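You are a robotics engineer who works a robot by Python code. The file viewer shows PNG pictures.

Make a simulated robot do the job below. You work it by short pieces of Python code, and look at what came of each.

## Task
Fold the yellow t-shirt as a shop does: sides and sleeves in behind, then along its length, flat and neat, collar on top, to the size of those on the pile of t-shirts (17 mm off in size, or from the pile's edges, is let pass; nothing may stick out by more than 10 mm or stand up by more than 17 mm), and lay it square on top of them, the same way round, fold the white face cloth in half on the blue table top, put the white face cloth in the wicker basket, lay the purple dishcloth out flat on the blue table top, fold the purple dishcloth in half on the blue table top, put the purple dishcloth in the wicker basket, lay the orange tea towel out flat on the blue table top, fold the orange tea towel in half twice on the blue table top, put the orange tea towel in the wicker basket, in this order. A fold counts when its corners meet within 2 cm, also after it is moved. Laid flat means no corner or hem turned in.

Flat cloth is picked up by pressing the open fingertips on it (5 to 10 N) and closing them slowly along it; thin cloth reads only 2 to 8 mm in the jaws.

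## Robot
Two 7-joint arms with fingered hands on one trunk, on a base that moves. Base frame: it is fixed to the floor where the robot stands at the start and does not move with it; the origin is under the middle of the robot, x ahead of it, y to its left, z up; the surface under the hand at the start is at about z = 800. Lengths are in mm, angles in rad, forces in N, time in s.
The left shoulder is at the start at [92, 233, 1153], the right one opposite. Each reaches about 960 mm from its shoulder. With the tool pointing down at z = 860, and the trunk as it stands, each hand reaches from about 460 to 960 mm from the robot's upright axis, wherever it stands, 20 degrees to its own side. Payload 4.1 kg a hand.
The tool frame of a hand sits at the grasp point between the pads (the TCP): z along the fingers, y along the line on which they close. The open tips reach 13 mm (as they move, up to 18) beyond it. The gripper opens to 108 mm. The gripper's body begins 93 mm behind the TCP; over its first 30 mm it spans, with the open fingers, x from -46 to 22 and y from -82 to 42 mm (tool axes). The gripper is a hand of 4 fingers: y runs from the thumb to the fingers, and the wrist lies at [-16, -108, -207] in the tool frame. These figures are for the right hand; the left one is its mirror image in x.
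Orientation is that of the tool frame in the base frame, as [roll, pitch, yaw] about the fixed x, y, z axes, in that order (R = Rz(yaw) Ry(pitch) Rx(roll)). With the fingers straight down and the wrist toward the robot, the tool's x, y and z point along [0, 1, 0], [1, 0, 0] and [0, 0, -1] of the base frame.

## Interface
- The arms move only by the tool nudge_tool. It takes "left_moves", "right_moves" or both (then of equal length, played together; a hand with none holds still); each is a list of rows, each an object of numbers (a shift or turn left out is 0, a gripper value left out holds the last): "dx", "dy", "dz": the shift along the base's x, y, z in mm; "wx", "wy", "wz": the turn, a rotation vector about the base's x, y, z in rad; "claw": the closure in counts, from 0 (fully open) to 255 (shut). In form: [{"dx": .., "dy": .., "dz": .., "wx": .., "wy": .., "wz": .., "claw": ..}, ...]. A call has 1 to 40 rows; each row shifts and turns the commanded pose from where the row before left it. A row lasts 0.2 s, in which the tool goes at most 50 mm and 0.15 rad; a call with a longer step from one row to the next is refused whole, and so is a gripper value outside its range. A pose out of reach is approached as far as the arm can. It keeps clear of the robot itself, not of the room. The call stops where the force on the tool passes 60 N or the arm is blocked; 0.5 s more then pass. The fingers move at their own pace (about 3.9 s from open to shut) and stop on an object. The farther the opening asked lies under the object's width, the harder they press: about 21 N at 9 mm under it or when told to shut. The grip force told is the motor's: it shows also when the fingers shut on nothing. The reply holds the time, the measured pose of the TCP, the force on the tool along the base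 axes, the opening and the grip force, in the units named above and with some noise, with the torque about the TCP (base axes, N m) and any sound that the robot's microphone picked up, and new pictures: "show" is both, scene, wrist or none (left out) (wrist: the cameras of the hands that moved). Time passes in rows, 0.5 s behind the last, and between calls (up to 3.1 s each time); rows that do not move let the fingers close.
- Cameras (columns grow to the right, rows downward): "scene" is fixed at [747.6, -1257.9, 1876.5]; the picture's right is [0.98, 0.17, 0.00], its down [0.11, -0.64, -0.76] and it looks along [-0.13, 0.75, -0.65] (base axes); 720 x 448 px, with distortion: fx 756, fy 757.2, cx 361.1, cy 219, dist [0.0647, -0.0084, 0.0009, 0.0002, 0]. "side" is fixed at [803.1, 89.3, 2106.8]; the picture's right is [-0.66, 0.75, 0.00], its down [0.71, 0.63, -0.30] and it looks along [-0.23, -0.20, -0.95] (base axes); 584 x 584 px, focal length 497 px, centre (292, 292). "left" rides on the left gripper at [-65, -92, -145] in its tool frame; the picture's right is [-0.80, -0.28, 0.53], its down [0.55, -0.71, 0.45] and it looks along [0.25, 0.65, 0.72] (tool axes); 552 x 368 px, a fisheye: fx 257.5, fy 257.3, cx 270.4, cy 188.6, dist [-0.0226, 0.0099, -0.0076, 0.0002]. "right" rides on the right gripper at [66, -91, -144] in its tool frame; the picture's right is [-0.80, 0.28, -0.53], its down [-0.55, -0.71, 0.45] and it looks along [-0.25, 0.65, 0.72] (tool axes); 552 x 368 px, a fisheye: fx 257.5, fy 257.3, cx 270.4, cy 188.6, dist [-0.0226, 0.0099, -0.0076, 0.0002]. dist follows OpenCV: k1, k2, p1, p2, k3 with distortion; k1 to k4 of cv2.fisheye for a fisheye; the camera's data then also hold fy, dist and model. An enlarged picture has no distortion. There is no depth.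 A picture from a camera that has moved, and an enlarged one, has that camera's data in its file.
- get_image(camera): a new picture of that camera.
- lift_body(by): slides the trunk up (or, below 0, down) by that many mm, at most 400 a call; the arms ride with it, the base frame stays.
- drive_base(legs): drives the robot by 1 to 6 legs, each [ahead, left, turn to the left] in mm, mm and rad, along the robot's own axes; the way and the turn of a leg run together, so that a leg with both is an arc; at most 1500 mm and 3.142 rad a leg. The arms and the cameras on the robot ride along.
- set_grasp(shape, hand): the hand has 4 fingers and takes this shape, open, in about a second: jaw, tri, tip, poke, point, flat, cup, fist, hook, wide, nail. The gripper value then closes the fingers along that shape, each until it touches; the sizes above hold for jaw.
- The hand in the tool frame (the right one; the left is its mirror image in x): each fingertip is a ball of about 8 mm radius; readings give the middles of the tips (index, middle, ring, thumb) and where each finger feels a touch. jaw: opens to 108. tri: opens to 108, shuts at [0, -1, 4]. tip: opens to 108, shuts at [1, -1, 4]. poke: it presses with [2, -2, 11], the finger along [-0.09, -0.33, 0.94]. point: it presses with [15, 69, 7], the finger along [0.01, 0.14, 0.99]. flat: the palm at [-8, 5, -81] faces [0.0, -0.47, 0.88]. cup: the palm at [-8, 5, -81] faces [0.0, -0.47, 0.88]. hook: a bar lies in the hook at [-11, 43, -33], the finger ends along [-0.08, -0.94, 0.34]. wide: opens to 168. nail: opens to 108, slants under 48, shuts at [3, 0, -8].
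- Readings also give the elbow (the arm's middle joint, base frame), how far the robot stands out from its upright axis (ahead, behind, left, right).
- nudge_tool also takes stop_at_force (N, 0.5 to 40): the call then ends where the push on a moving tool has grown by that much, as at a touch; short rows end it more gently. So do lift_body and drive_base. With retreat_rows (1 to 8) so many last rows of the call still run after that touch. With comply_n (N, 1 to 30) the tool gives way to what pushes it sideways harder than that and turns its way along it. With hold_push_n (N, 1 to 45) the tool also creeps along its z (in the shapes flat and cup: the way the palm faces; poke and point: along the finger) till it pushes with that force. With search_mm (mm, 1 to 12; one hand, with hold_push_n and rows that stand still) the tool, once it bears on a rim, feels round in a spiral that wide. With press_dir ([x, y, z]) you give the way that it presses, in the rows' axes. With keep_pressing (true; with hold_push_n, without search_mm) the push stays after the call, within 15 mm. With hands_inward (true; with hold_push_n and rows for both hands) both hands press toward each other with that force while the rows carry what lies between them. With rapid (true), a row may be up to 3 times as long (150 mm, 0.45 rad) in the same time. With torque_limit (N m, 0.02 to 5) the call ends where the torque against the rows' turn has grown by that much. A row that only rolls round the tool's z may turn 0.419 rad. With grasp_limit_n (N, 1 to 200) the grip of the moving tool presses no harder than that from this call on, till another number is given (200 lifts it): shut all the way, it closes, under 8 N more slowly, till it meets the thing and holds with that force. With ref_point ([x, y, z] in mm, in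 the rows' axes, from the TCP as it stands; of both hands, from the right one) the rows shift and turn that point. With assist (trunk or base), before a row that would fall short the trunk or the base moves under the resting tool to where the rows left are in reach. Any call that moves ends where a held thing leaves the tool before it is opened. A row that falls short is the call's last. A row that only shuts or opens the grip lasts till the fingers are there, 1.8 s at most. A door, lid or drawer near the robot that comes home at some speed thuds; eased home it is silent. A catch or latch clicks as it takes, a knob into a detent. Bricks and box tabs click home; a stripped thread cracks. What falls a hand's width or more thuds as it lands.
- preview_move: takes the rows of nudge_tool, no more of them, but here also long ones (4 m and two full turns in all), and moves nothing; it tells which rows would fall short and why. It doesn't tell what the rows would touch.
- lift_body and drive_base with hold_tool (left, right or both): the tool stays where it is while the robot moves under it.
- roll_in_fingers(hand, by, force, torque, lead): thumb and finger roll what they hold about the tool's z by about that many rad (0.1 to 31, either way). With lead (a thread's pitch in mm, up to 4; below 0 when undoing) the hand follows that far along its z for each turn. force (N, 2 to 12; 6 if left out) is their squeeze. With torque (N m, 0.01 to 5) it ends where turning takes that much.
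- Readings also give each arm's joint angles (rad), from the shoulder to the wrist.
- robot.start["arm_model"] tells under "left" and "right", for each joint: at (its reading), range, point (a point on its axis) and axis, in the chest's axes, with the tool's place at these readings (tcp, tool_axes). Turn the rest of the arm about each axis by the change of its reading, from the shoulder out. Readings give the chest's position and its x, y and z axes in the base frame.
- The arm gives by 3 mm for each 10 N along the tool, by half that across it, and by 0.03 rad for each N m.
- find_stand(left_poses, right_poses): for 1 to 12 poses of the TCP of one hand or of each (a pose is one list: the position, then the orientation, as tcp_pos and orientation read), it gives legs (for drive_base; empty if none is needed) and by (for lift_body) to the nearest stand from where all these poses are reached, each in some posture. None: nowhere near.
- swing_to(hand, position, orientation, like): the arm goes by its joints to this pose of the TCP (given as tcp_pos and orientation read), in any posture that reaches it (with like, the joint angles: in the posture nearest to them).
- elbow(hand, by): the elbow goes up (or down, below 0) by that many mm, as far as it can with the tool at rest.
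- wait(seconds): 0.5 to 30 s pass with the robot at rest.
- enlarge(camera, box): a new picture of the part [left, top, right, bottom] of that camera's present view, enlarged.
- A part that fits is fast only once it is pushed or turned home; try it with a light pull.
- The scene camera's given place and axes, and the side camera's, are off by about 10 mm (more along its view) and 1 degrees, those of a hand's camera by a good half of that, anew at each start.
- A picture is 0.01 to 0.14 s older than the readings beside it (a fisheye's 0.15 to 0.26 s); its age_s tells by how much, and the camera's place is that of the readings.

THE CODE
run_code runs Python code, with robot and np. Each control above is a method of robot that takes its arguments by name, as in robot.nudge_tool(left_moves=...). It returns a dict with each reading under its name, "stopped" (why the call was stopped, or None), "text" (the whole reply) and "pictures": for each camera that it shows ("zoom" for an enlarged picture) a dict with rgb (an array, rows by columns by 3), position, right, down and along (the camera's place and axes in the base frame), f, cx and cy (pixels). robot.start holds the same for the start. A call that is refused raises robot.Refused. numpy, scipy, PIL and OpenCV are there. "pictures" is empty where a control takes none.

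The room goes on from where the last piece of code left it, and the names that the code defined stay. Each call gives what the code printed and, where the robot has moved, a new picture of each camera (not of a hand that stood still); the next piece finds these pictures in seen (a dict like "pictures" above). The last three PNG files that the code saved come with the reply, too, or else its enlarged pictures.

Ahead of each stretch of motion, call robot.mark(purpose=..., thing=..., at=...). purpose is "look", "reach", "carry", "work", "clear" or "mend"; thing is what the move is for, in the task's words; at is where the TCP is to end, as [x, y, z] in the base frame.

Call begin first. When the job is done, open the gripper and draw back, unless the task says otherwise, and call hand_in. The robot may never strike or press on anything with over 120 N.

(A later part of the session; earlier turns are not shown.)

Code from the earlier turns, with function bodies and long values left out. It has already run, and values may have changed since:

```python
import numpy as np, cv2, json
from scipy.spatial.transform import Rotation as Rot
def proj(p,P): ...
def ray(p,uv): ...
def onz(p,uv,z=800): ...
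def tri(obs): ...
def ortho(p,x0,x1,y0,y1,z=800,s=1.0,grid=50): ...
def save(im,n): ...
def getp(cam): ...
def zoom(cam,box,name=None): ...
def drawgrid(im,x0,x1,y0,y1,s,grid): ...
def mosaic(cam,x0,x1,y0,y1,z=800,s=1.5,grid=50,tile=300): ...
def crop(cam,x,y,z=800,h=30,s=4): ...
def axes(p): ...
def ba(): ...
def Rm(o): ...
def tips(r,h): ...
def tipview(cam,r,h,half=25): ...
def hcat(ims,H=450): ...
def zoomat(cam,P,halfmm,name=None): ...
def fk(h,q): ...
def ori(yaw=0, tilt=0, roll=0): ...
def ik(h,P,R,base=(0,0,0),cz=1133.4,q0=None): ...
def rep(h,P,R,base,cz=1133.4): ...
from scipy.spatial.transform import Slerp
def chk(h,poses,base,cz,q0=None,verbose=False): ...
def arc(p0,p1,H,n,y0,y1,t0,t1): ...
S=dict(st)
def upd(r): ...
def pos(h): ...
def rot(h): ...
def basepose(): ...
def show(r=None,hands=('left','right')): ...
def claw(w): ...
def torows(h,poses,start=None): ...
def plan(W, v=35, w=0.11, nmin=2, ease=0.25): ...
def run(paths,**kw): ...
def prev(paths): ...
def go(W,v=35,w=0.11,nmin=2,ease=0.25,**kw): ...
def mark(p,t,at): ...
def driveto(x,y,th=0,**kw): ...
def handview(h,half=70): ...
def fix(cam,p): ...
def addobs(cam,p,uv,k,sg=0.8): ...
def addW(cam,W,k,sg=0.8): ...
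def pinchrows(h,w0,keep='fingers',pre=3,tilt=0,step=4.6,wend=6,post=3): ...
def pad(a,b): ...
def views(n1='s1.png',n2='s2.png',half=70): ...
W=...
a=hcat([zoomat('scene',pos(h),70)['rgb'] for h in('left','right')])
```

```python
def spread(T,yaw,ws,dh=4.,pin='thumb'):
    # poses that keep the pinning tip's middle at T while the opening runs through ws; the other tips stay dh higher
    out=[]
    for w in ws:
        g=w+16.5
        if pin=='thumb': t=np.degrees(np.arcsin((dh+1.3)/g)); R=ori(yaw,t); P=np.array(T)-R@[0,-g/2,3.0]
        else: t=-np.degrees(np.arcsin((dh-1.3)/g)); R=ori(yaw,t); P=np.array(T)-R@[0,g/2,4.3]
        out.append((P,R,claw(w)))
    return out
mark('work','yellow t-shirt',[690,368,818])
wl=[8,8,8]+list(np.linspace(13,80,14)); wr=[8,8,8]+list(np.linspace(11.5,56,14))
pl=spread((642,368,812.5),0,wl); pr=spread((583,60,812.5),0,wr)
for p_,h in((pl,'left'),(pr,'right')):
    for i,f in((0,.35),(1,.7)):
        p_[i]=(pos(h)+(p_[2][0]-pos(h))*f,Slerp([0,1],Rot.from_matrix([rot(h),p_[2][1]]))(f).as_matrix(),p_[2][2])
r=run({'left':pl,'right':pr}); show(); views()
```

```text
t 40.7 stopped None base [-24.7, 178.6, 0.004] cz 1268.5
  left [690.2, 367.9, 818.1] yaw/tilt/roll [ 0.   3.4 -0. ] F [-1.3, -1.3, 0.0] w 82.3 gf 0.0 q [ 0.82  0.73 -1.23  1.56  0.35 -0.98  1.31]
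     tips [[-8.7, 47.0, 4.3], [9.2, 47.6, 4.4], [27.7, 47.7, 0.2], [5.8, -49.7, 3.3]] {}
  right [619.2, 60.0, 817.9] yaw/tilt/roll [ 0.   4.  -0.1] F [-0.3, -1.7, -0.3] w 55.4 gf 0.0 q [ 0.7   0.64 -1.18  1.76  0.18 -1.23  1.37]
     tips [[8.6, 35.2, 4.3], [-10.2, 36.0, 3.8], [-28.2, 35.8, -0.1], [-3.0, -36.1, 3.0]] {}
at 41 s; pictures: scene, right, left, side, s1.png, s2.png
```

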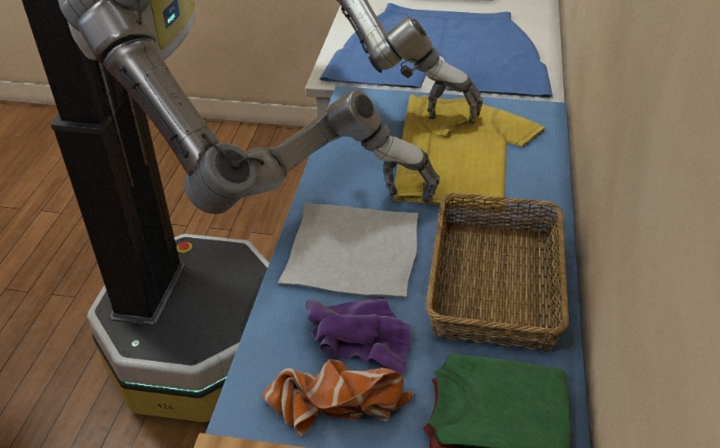

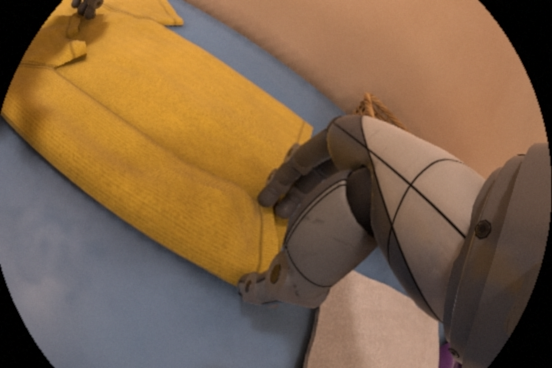

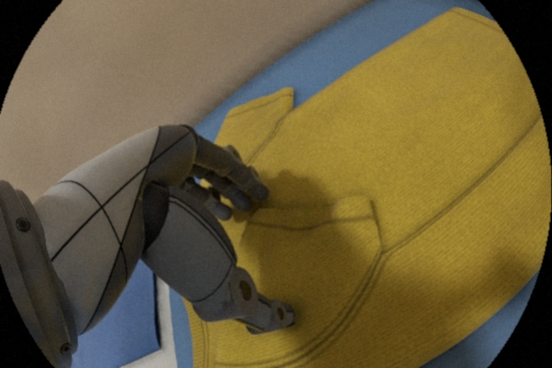

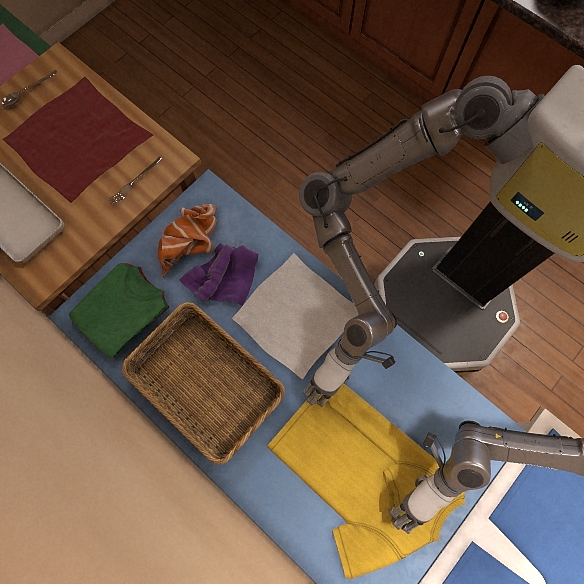

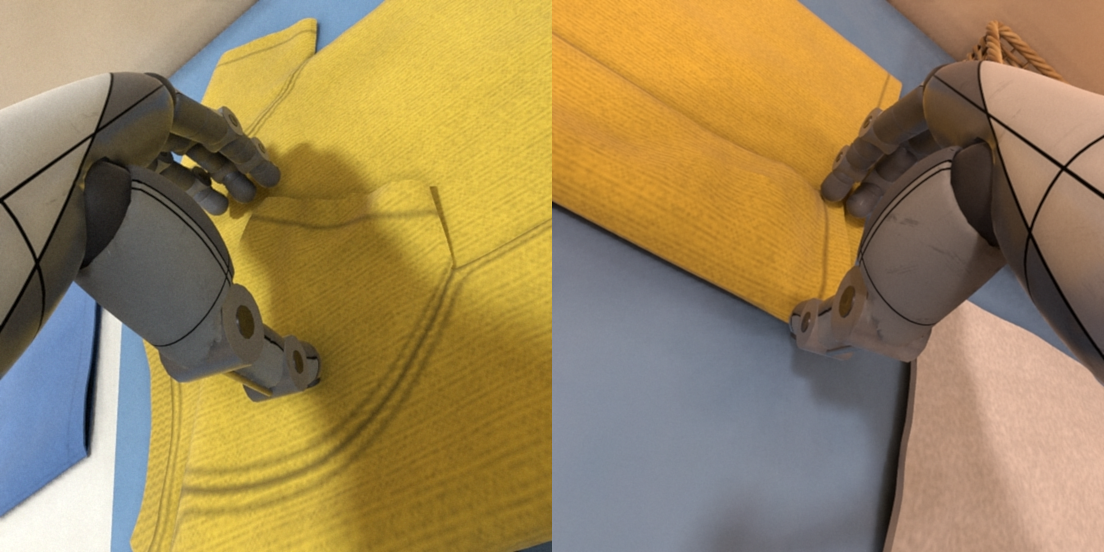

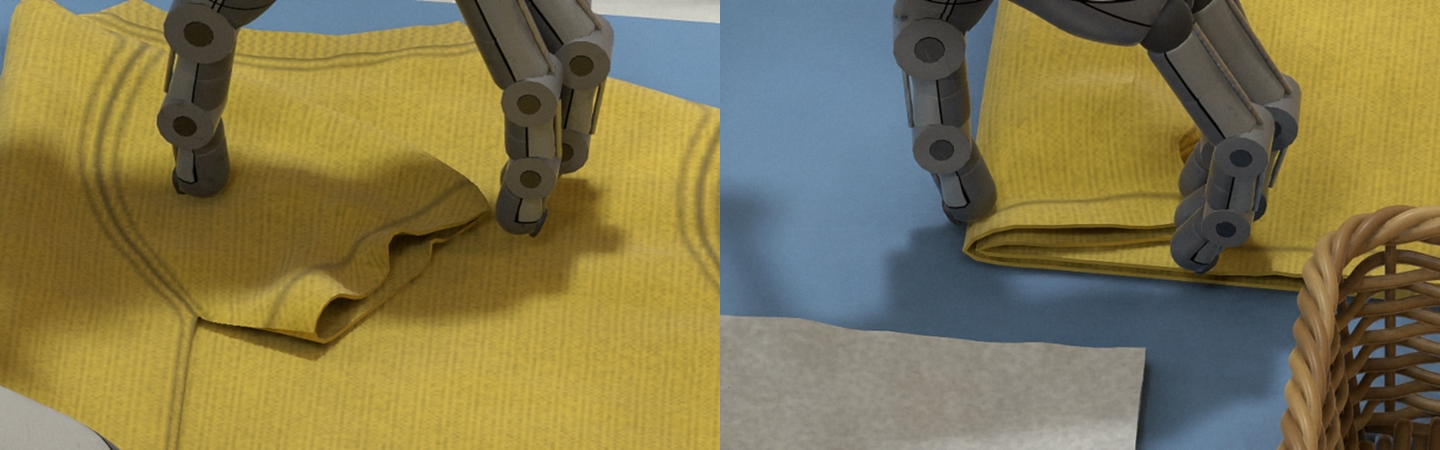

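```python
for base,cz in[((45,180,0),1200),((45,180,0),1170)]:
    print(base,cz,chk('left',[((890,368,870),ori(10)),((898,368,812),ori(10))]+arc((885,368,812),(610,368,824),110,10,10,0,0,35),base,cz),chk('right',[((806,63,812),ori(-25))]+arc((792,70,812),(700,70,822),35,8,-25,0,0,35),base,cz))
mark('reach','yellow t-shirt',[898,368,813])
W={'left':[((692,368,845),ori(0,3)),((760,368,935),ori(5,0),claw(38))],'right':[((620,61,845),ori(0,3)),((680,85,935),ori(-12,0),claw(38))]}
r=go(W,v=35)
r=driveto(45,180,0); r=upd(robot.lift_body(by=-70)); show()
save(mosaic('side',540,960,10,510,z=803,s=2),'s1.png')
```

```text
(45, 180, 0) 1200 left emax=0 worst(margin,joint,i)=(np.float64(0.34), 4, 9) elbow z>=991 right emax=0 worst(margin,joint,i)=(np.float64(0.54), 6, 4) elbow z>=887
(45, 180, 0) 1170 left emax=0 worst(margin,joint,i)=(np.float64(0.28), 4, 9) elbow z>=939 right emax=0 worst(margin,joint,i)=(np.float64(0.5), 6, 0) elbow z>=870
t 45.5 stopped None base [41.1, 177.5, 0.001] cz 1198.6
  left [830.5, 366.6, 866.2] yaw/tilt/roll [4.6 0.  0.2] F [-0.9, 0.3, 0.1] w 39.4 gf 0.0 q [ 1.07  0.72 -1.18  1.47  0.68 -1.13  1.18]
     tips [[-8.0, 25.6, 4.3], [9.9, 26.8, 4.5], [28.1, 27.1, 0.0], [2.1, -27.4, 3.4]] {}
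  right [749.3, 83.8, 866.2] yaw/tilt/roll [-12.1   0.1  -0.1] F [0.5, -1.0, -0.4] w 38.1 gf 0.2 q [ 0.94  0.55 -1.05  1.7   0.44 -1.53  1.4 ]
     tips [[8.7, 27.3, 4.2], [-10.2, 26.8, 3.6], [-29.5, 27.1, 0.7], [-1.4, -26.7, 2.7]] {}
at 46 s; pictures: scene, right, left, side, s1.png
```

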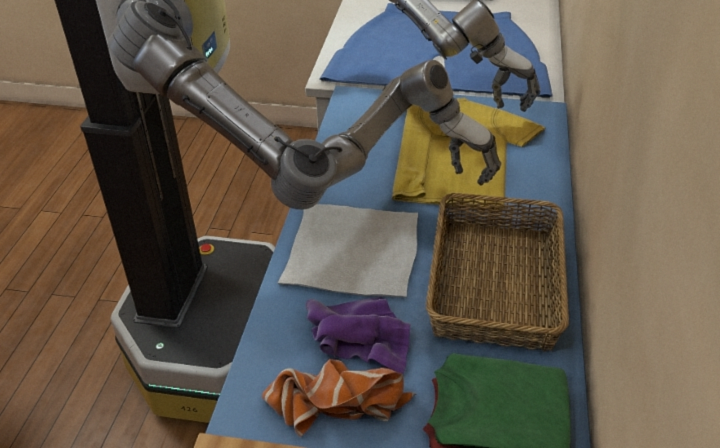

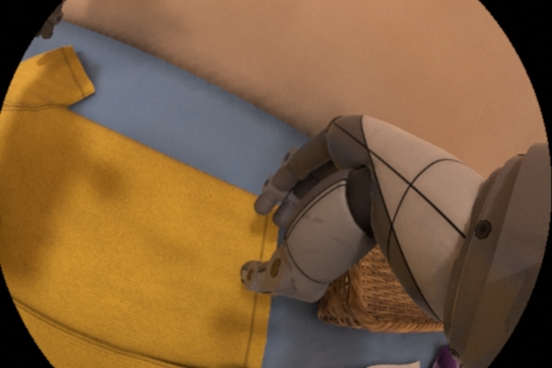

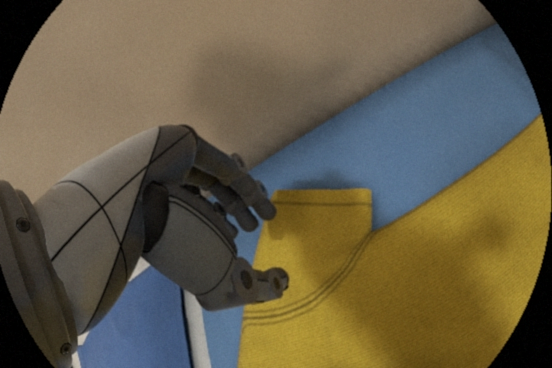

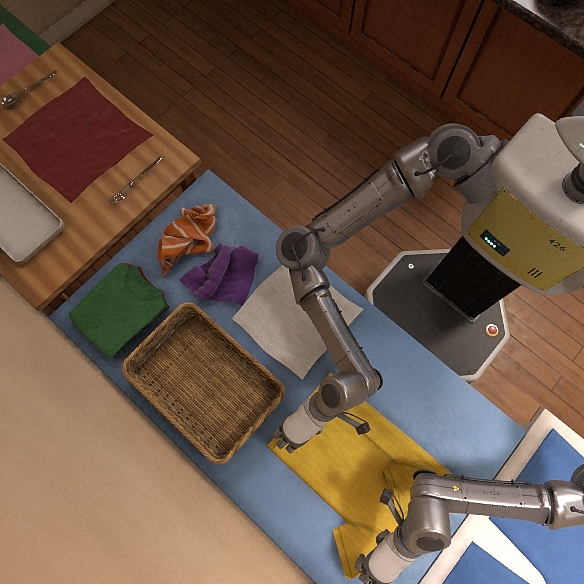

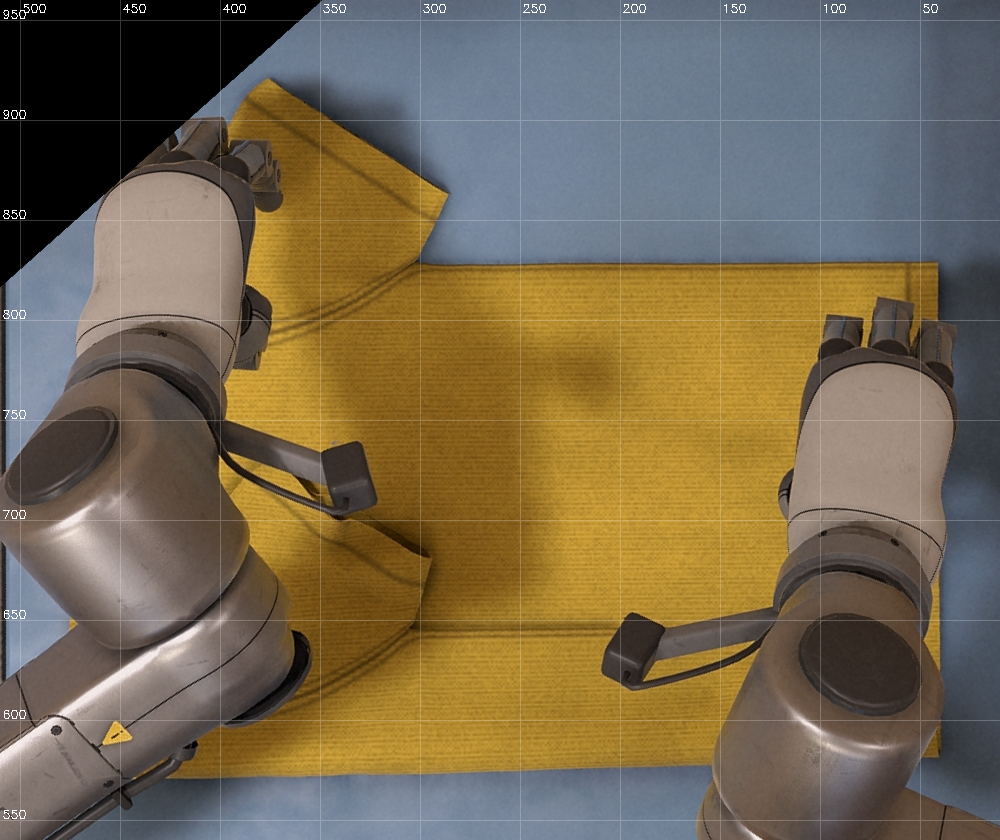

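```python
mark('reach','yellow t-shirt',[887,367,813])
r=go({'left':[((878,367,842),ori(12,1)),((887,367,819),ori(14,2))],'right':[((792,69,842),ori(-18,1)),((801,66,819),ori(-20,2))]},v=15); show()
a=np.hstack([handview('left',55),handview('right',55)])
L,R_=pad(pinchrows('left',38.5,keep='thumb',pre=5,wend=8),pinchrows('right',38,keep='thumb',pre=5,wend=8))
r=upd(robot.nudge_tool(left_moves=L,right_moves=R_,hold_push_n=7)); show()
save(a,'s3.png'); views(half=55)
```

```text
t 47.4 stopped None base [41.1, 177.5, 0.001] cz 1198.6
  left [887.4, 366.5, 817.7] yaw/tilt/roll [14.   1.9 -0.1] F [-0.8, -0.7, 0.5] w 39.4 gf 0.0 q [ 1.09  0.52 -1.2   1.08  0.6  -1.04  1.25]
     tips [[-8.0, 25.6, 4.3], [9.9, 26.8, 4.5], [28.1, 27.1, 0.0], [2.1, -27.4, 3.4]] {}
  right [801.2, 65.6, 817.8] yaw/tilt/roll [-19.9   1.9   0. ] F [0.3, -0.4, 0.5] w 38.1 gf 0.1 q [ 0.94  0.46 -1.07  1.42  0.36 -1.41  1.44]
     tips [[8.7, 27.3, 4.2], [-10.2, 26.8, 3.6], [-29.5, 27.1, 0.7], [-1.4, -26.7, 2.7]] {}
t 51.1 stopped None base [41.0, 177.5, 0.001] cz 1198.6
  left [873.5, 363.0, 812.9] yaw/tilt/roll [14.   2.3 -0.3] F [0.1, -0.6, 7.5] w 7.5 gf 20.9 q [ 1.06  0.54 -1.19  1.14  0.56 -1.06  1.28]
     tips [[-7.8, 12.9, 3.8], [10.0, 8.8, 3.3], [27.6, 8.4, 1.4], [-3.1, -1.0, 0.0]] {}
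  right [787.5, 71.5, 813.4] yaw/tilt/roll [-19.8   2.3   0.2] F [0.4, -1.1, 7.4] w 5.1 gf 20.9 q [ 0.92  0.46 -1.07  1.45  0.33 -1.43  1.46]
     tips [[7.9, 10.9, 3.7], [-10.1, 8.8, 3.2], [-27.6, 5.9, 0.9], [2.0, -1.7, -0.4]] {}
at 51 s; pictures: scene, right, left, side, s3.png, s1.png, s2.png
```

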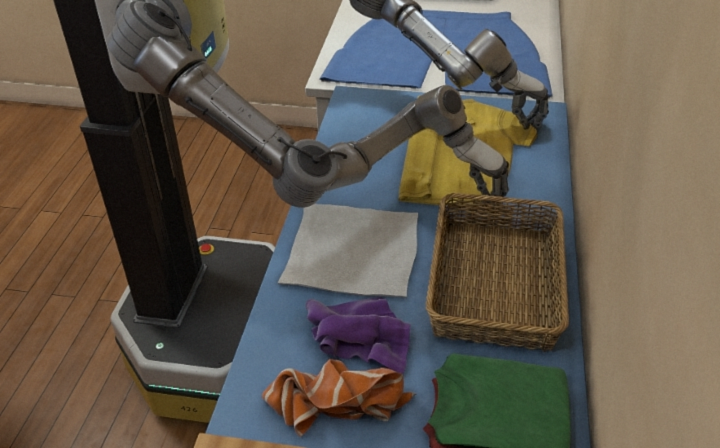

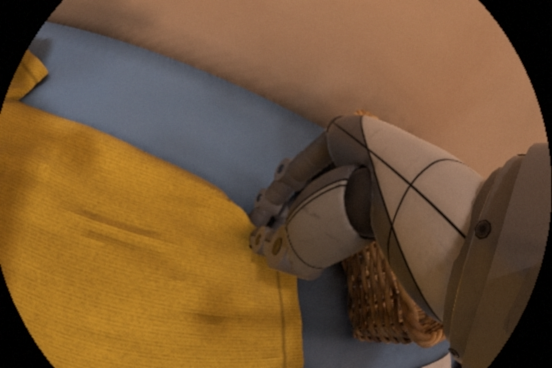

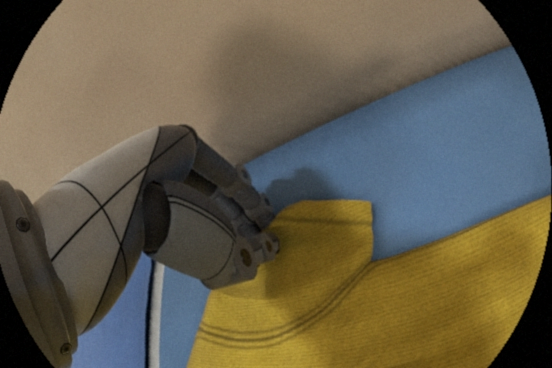

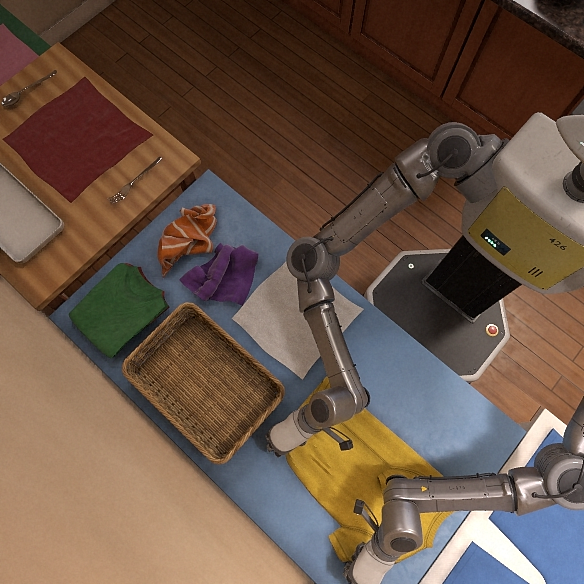

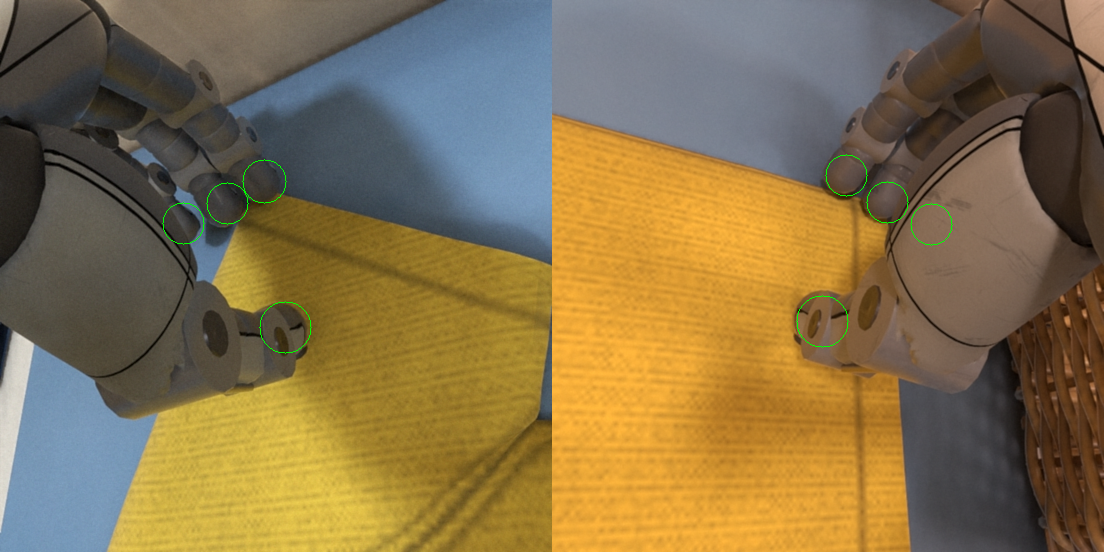

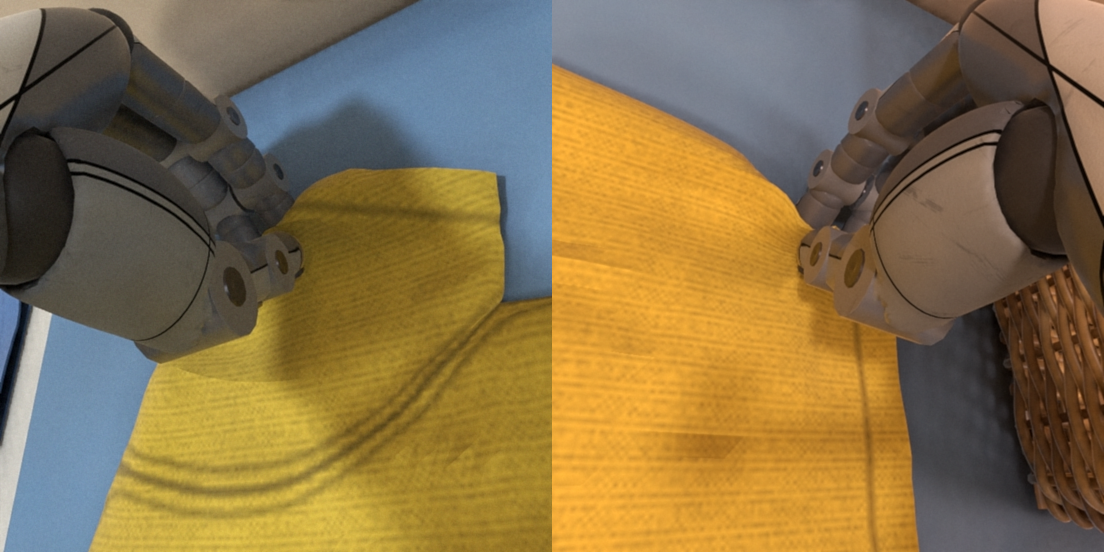

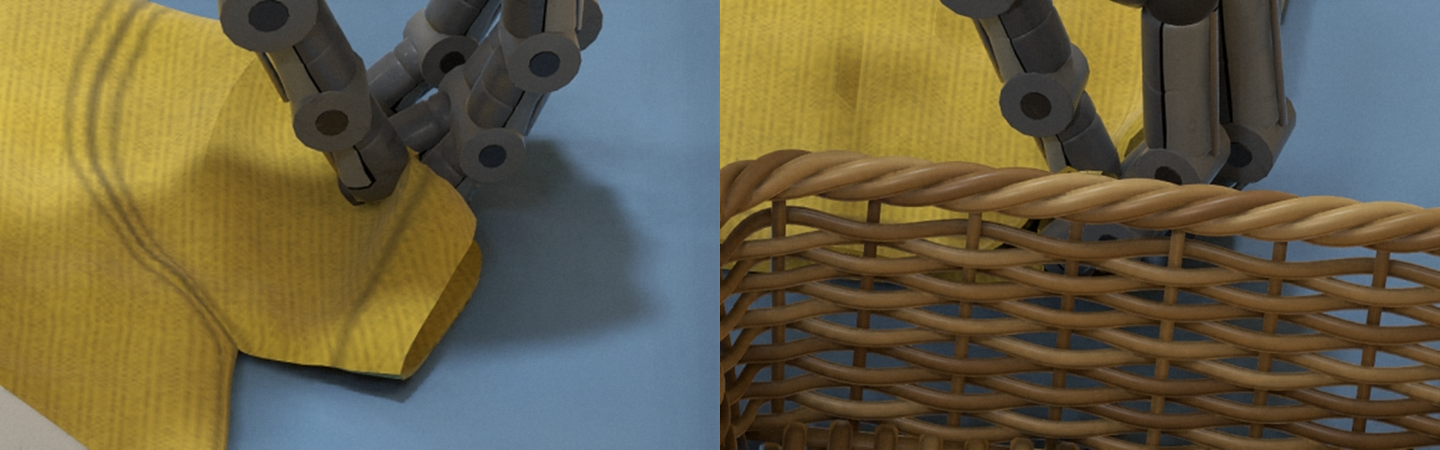

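```python
save(mosaic('side',540,960,10,510,z=803,s=2),'s1.png'); save(mosaic('scene',540,960,10,510,z=803,s=2),'s2.png')
```

```text
at 51 s; pictures: s1.png, s2.png
```

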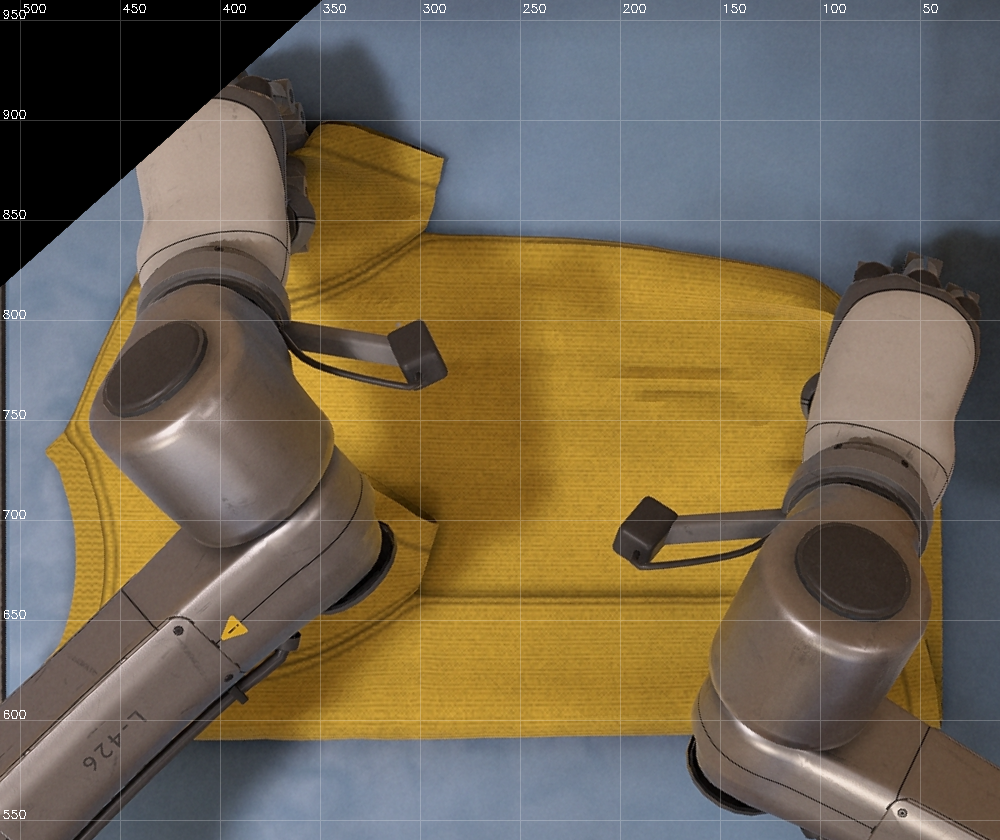

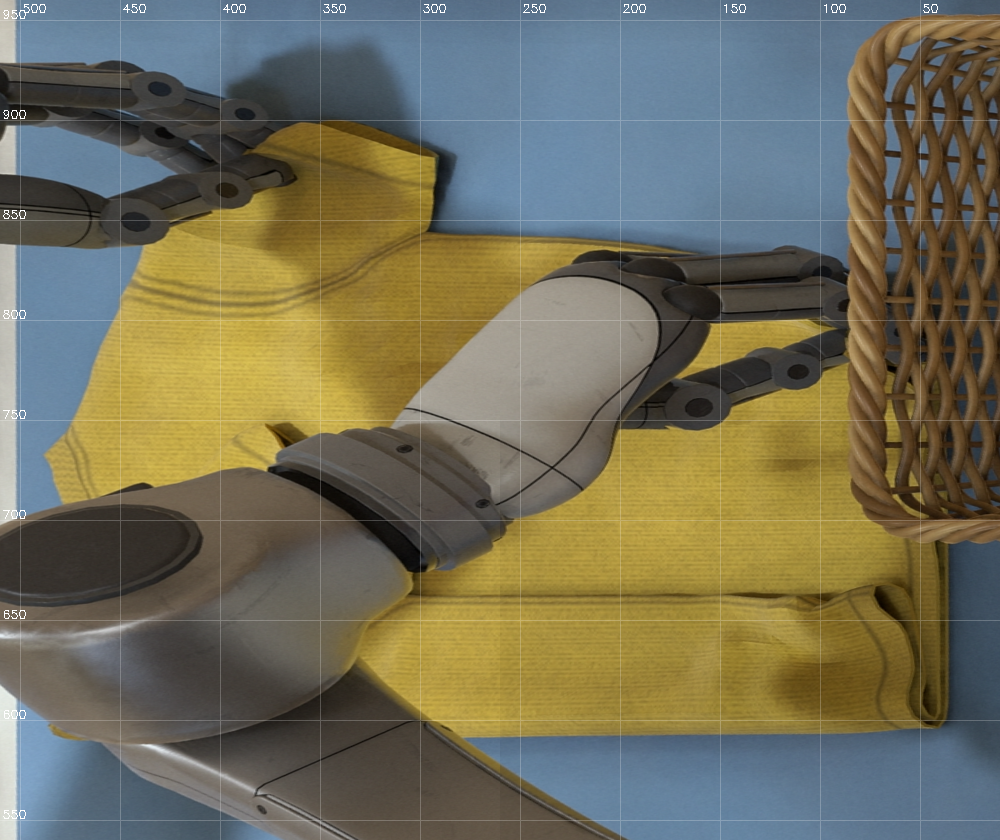

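```python
mark('work','yellow t-shirt',[652,363,830])
W={'left':[((855,363,865),ori(11,7)),((780,363,908),ori(7,15)),((700,363,885),ori(3,24)),((655,363,834),ori(0,30))],
   'right':[((785,72,828),ori(-16,7)),((772,72,840),ori(-10,15)),((756,72,837),ori(-4,24)),((745,72,826),ori(0,30))]}
p=plan(W,v=18,w=0.08); prev(p)
r=run(p); show(); print(S['right_elbow'],S['left_elbow'])
views(half=80); save(mosaic('side',540,960,10,510,z=805,s=2),'s3.png')
```

```text
rows 22 every row is in reach
left fingertips at the last pose, as now bent (base frame): [[668.0, 355.0, 832.0], [663.0, 373.0, 831.0], [662.0, 391.0, 833.0], [653.0, 360.0, 829.0]]
right fingertips at the last pose, as now bent (base frame): [[756.0, 79.0, 824.0], [754.0, 61.0, 824.0], [750.0, 43.0, 824.0], [743.0, 73.0, 821.0]]
t 56.2 stopped None base [41.1, 177.5, 0.001] cz 1199.1
  left [653.7, 362.9, 829.3] yaw/tilt/roll [ 0.1 29.8  0.3] F [1.3, 0.8, 0.9] w 6.5 gf 20.7 q [ 0.58  0.89 -1.27  2.02 -0.41 -1.21  1.68]
     tips [[-7.8, 12.9, 3.8], [8.4, 9.4, 3.8], [28.5, 5.1, 0.8], [-3.1, -1.0, 0.0]] {}
  right [744.3, 71.4, 821.7] yaw/tilt/roll [ 0.  29.7  0. ] F [0.7, -0.9, 1.2] w 1.4 gf 20.9 q [ 0.71  0.64 -1.22  1.71 -0.32 -1.14  1.6 ]
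     tips [[9.3, 9.7, 4.5], [-9.6, 8.3, 3.8], [-28.4, 2.5, 0.8], [2.7, -2.1, 1.1]] {}
[374.0, -234.0, 971.0] [312.0, 679.0, 997.0]
at 56 s; pictures: scene, right, left, side, s1.png, s2.png, s3.png
```

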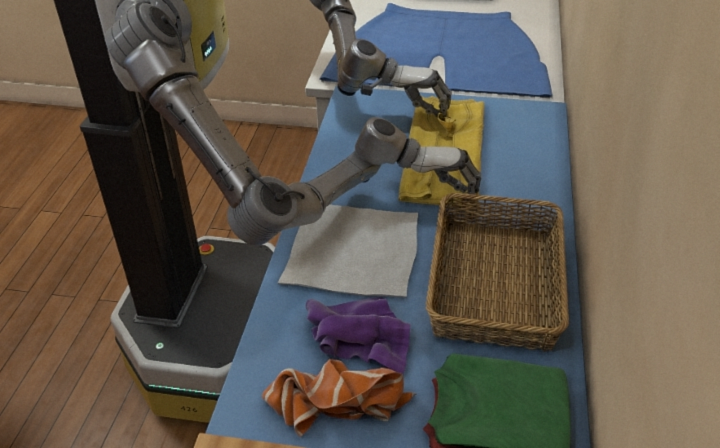

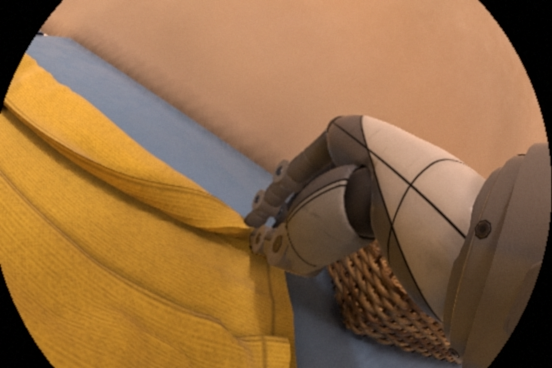

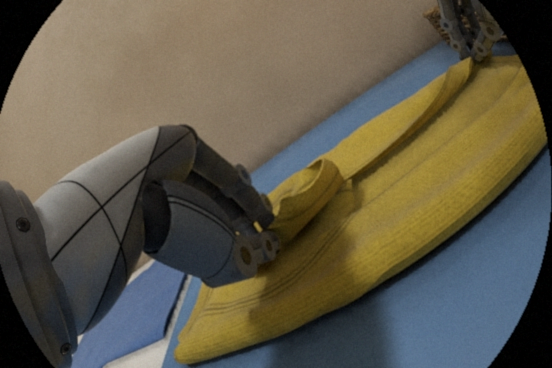

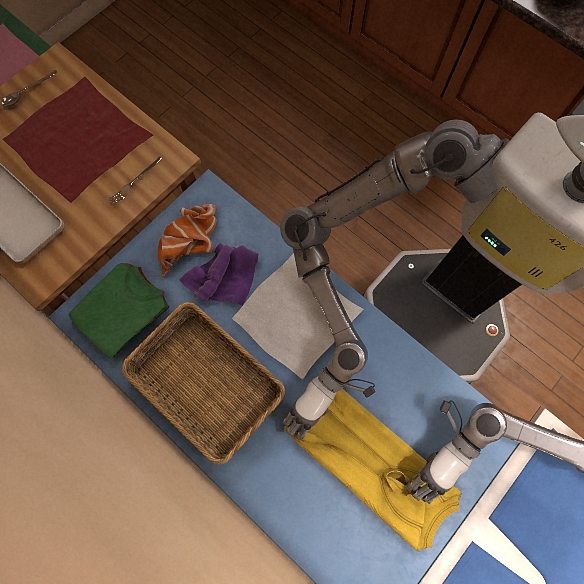

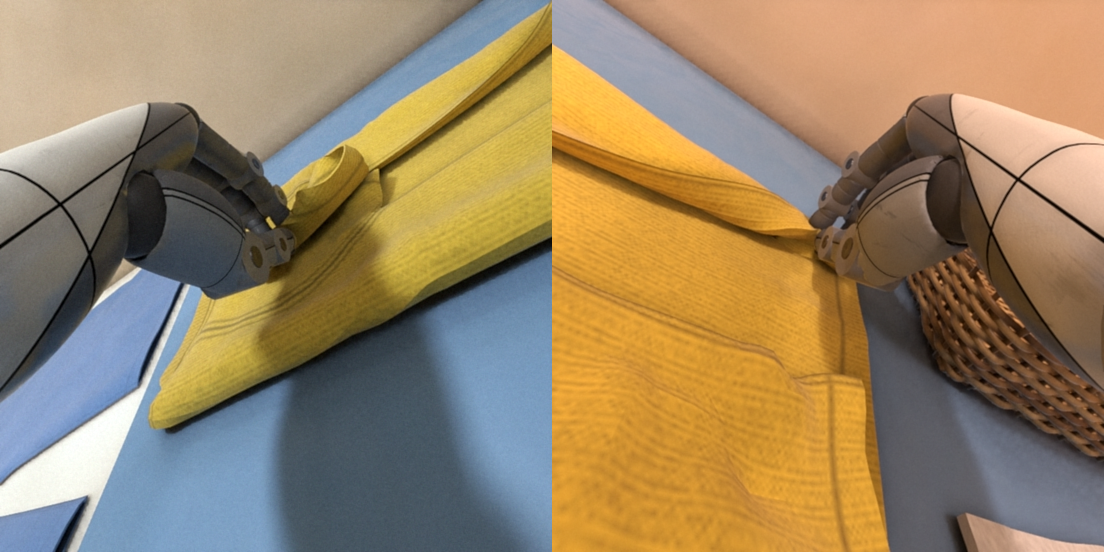

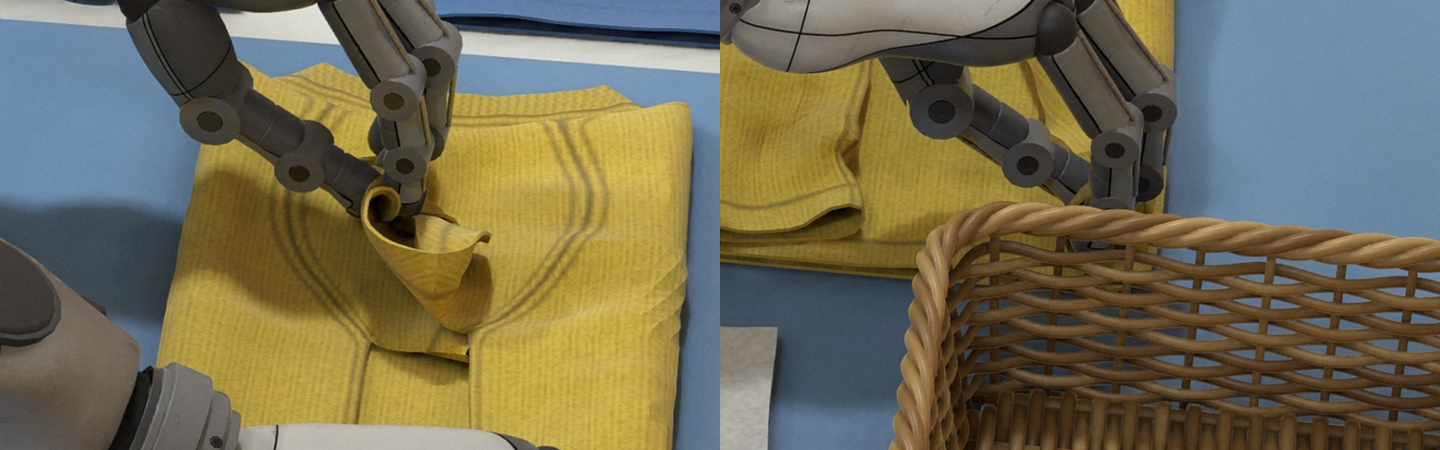

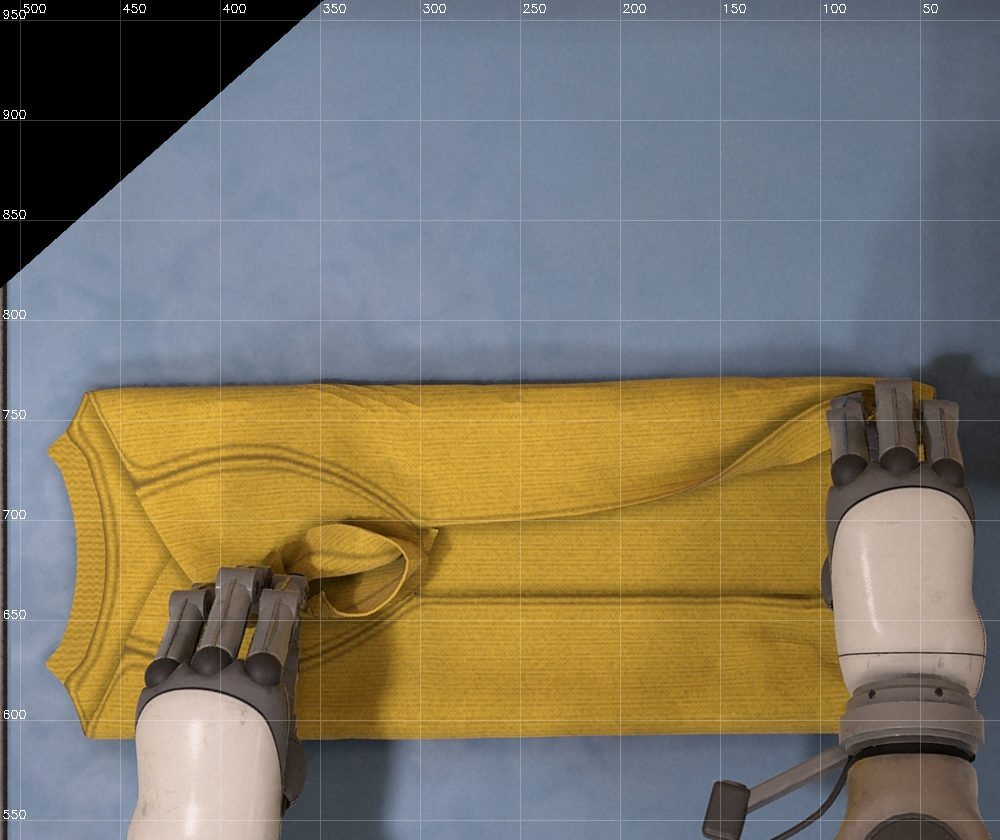

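```python
mark('clear','yellow t-shirt',[660,365,870])
W={h:[(pos(h)+rot(h)[:,1]*3+[-3,0,1],rot(h),claw(14)),(pos(h)+rot(h)[:,1]*9+[-10,0,3],rot(h),claw(26))] for h in('left','right')}
p1=plan(W,v=3)
for h in p1:
    P,R,c=p1[h][-1]
    for s in np.linspace(0,1,8)[1:]:
        e=s*s*(3-2*s); p1[h].append((P+np.array([-22*np.sin(np.pi*e*0.8),0,38*e]),ori(0,30-20*e),c))
r=run(p1); show(); views(half=80); save(mosaic('side',560,800,10,510,z=805,s=2.4),'s3.png')
```

```text
t 58.9 stopped None base [41.1, 177.5, 0.001] cz 1199.3
  left [639.1, 363.0, 875.0] yaw/tilt/roll [-0.2  9.8  0. ] F [-0.5, 0.5, 0.1] w 26.5 gf 0.0 q [ 0.78  0.98 -1.2   2.21  0.22 -1.35  1.49]
     tips [[-8.1, 20.2, 3.9], [9.5, 20.2, 3.6], [27.5, 21.6, 0.6], [0.8, -21.4, 3.7]] {}
  right [729.9, 71.3, 867.5] yaw/tilt/roll [-0.1  9.9 -0.1] F [-0.1, -1.4, -1.3] w 25.8 gf 0.1 q [ 0.87  0.69 -1.13  1.87  0.27 -1.34  1.36]
     tips [[9.1, 20.6, 5.0], [-10.3, 20.6, 4.3], [-27.2, 20.6, 0.4], [-1.5, -20.8, 3.1]] {}
at 59 s; pictures: scene, right, left, side, s1.png, s2.png, s3.png
```

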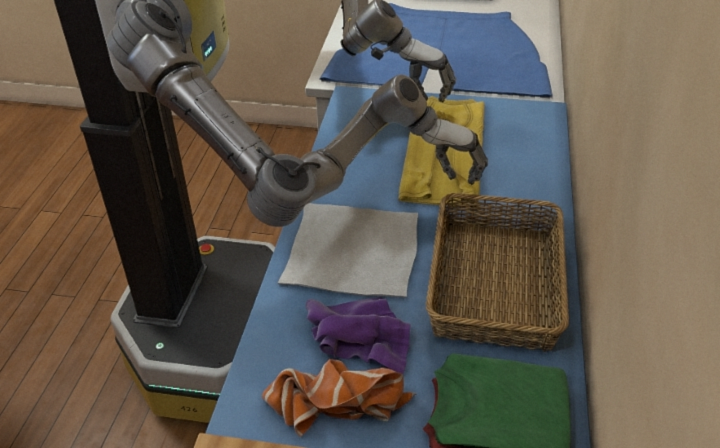

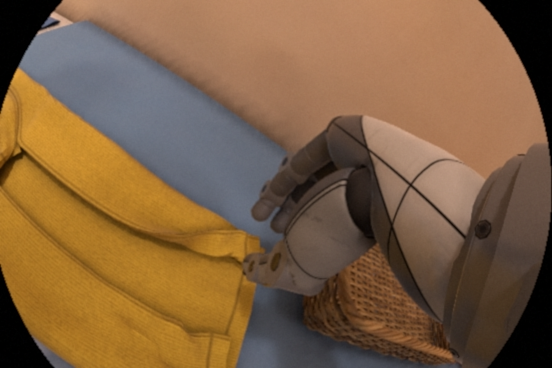

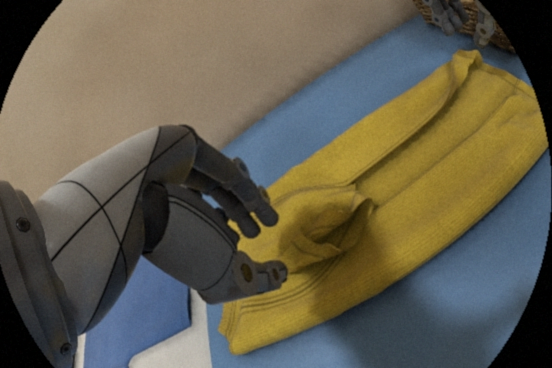

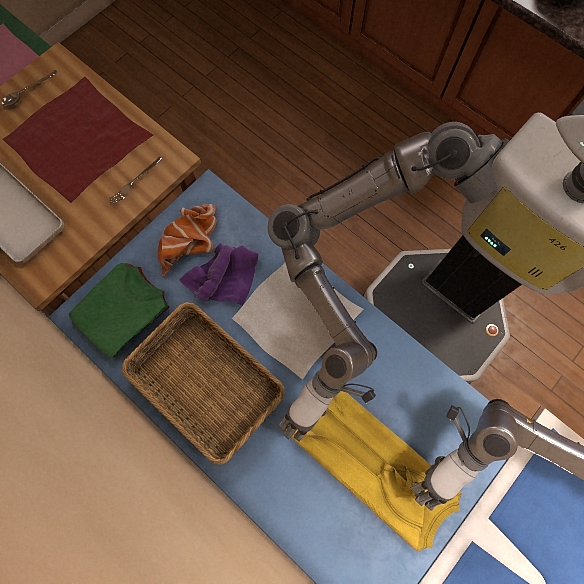

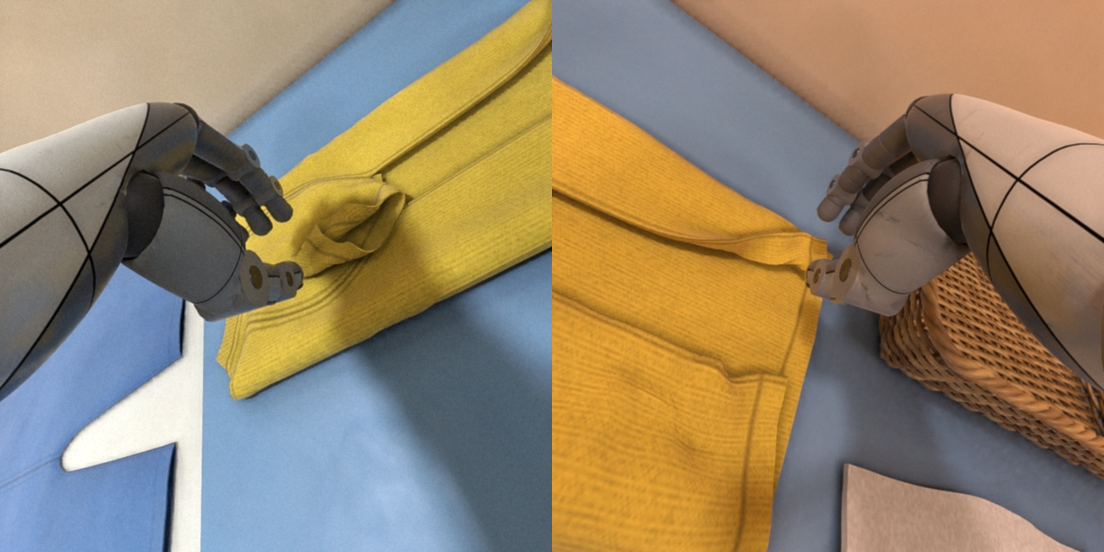

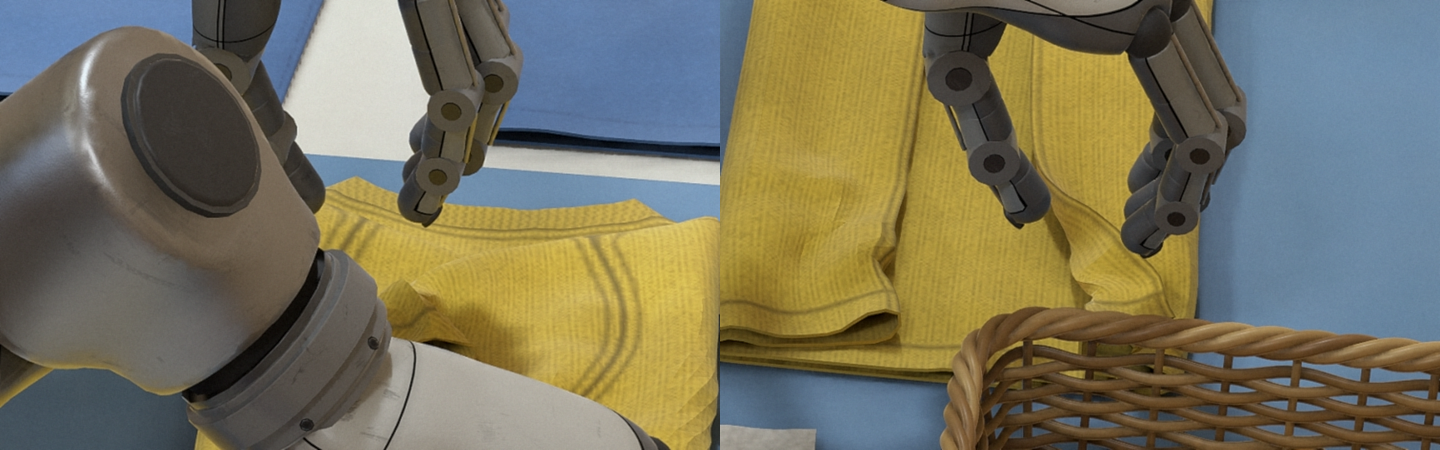

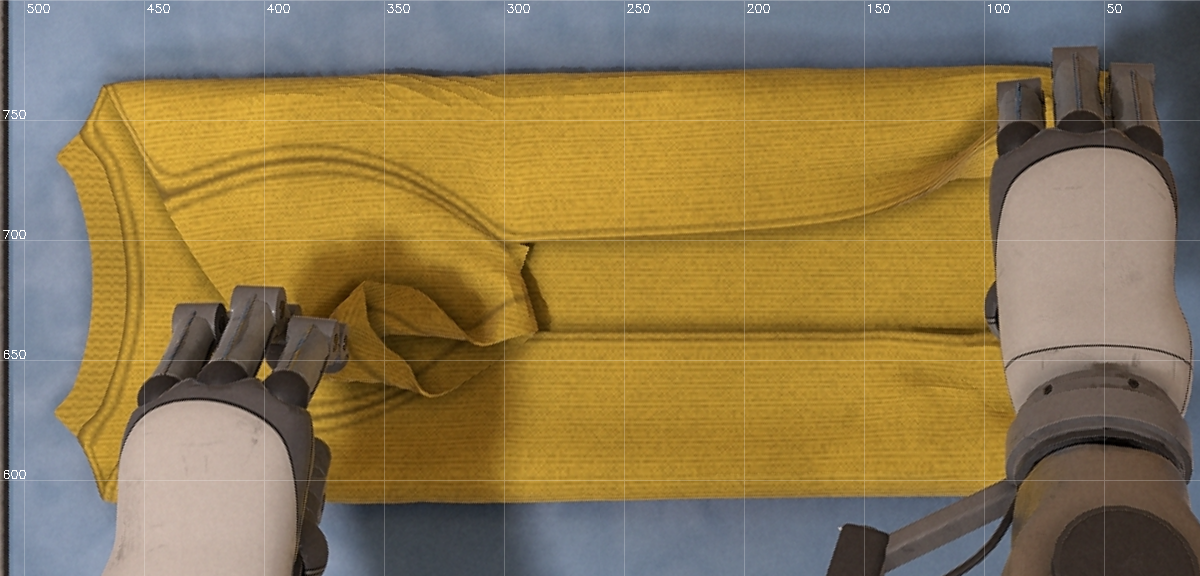

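```python
mark('work','yellow t-shirt',[665,362,820])
W={'left':[((690,362,862),ori(0,4),claw(8)),((722,362,845),ori(0,0)),((716,362,832),ori(0,-2)),((709,362,827),ori(0,-4))],
   'right':[((775,60,858),ori(0,4),claw(8)),((800,58,836),ori(0,0)),((790,58,826),ori(0,0)),((757,58,826),ori(0,-2))]}
p=plan(W,v=13,w=0.1)
wl=[8,8,8]+list(np.linspace(13,98,17)); wr=[8,8,8]+list(np.linspace(11.5,68,17))
pl=spread((720,362,814.5),0,wl,pin='fingers'); pr=spread((767,58,812),0,wr,dh=4.5,pin='fingers')
for p_,h in((pl,'left'),(pr,'right')):
    P,R,_=p[h][-1]
    for i,f in((0,.35),(1,.7)):
        p_[i]=(P+(p_[2][0]-P)*f,Slerp([0,1],Rot.from_matrix([R,p_[2][1]]))(f).as_matrix(),p_[2][2])
r=run({'left':p['left']+pl[:3],'right':p['right']+pr[:3]}); show(); views(half=70)
```

```text
t 62.8 stopped None base [41.1, 177.5, 0.001] cz 1198.4
  left [708.7, 361.9, 820.5] yaw/tilt/roll [ 0.1 -6.1  0. ] F [-1.0, 0.0, 1.4] w 7.1 gf 0.1 q [ 0.92  0.85 -1.2   1.84  0.64 -1.23  1.28]
     tips [[-8.4, 10.7, 3.9], [10.2, 12.1, 3.8], [28.0, 12.8, 0.5], [0.0, -13.5, 2.8]] {}
  right [754.7, 58.4, 818.0] yaw/tilt/roll [-0.  -7.4 -0.1] F [0.0, -0.8, 1.0] w 9.9 gf 0.1 q [ 0.97  0.63 -1.13  1.6   0.66 -1.28  1.18]
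     tips [[8.7, 11.8, 3.3], [-8.7, 11.9, 4.3], [-28.6, 12.2, -0.5], [0.0, -13.5, 3.0]] {}
at 63 s; pictures: scene, right, left, side, s1.png, s2.png
```

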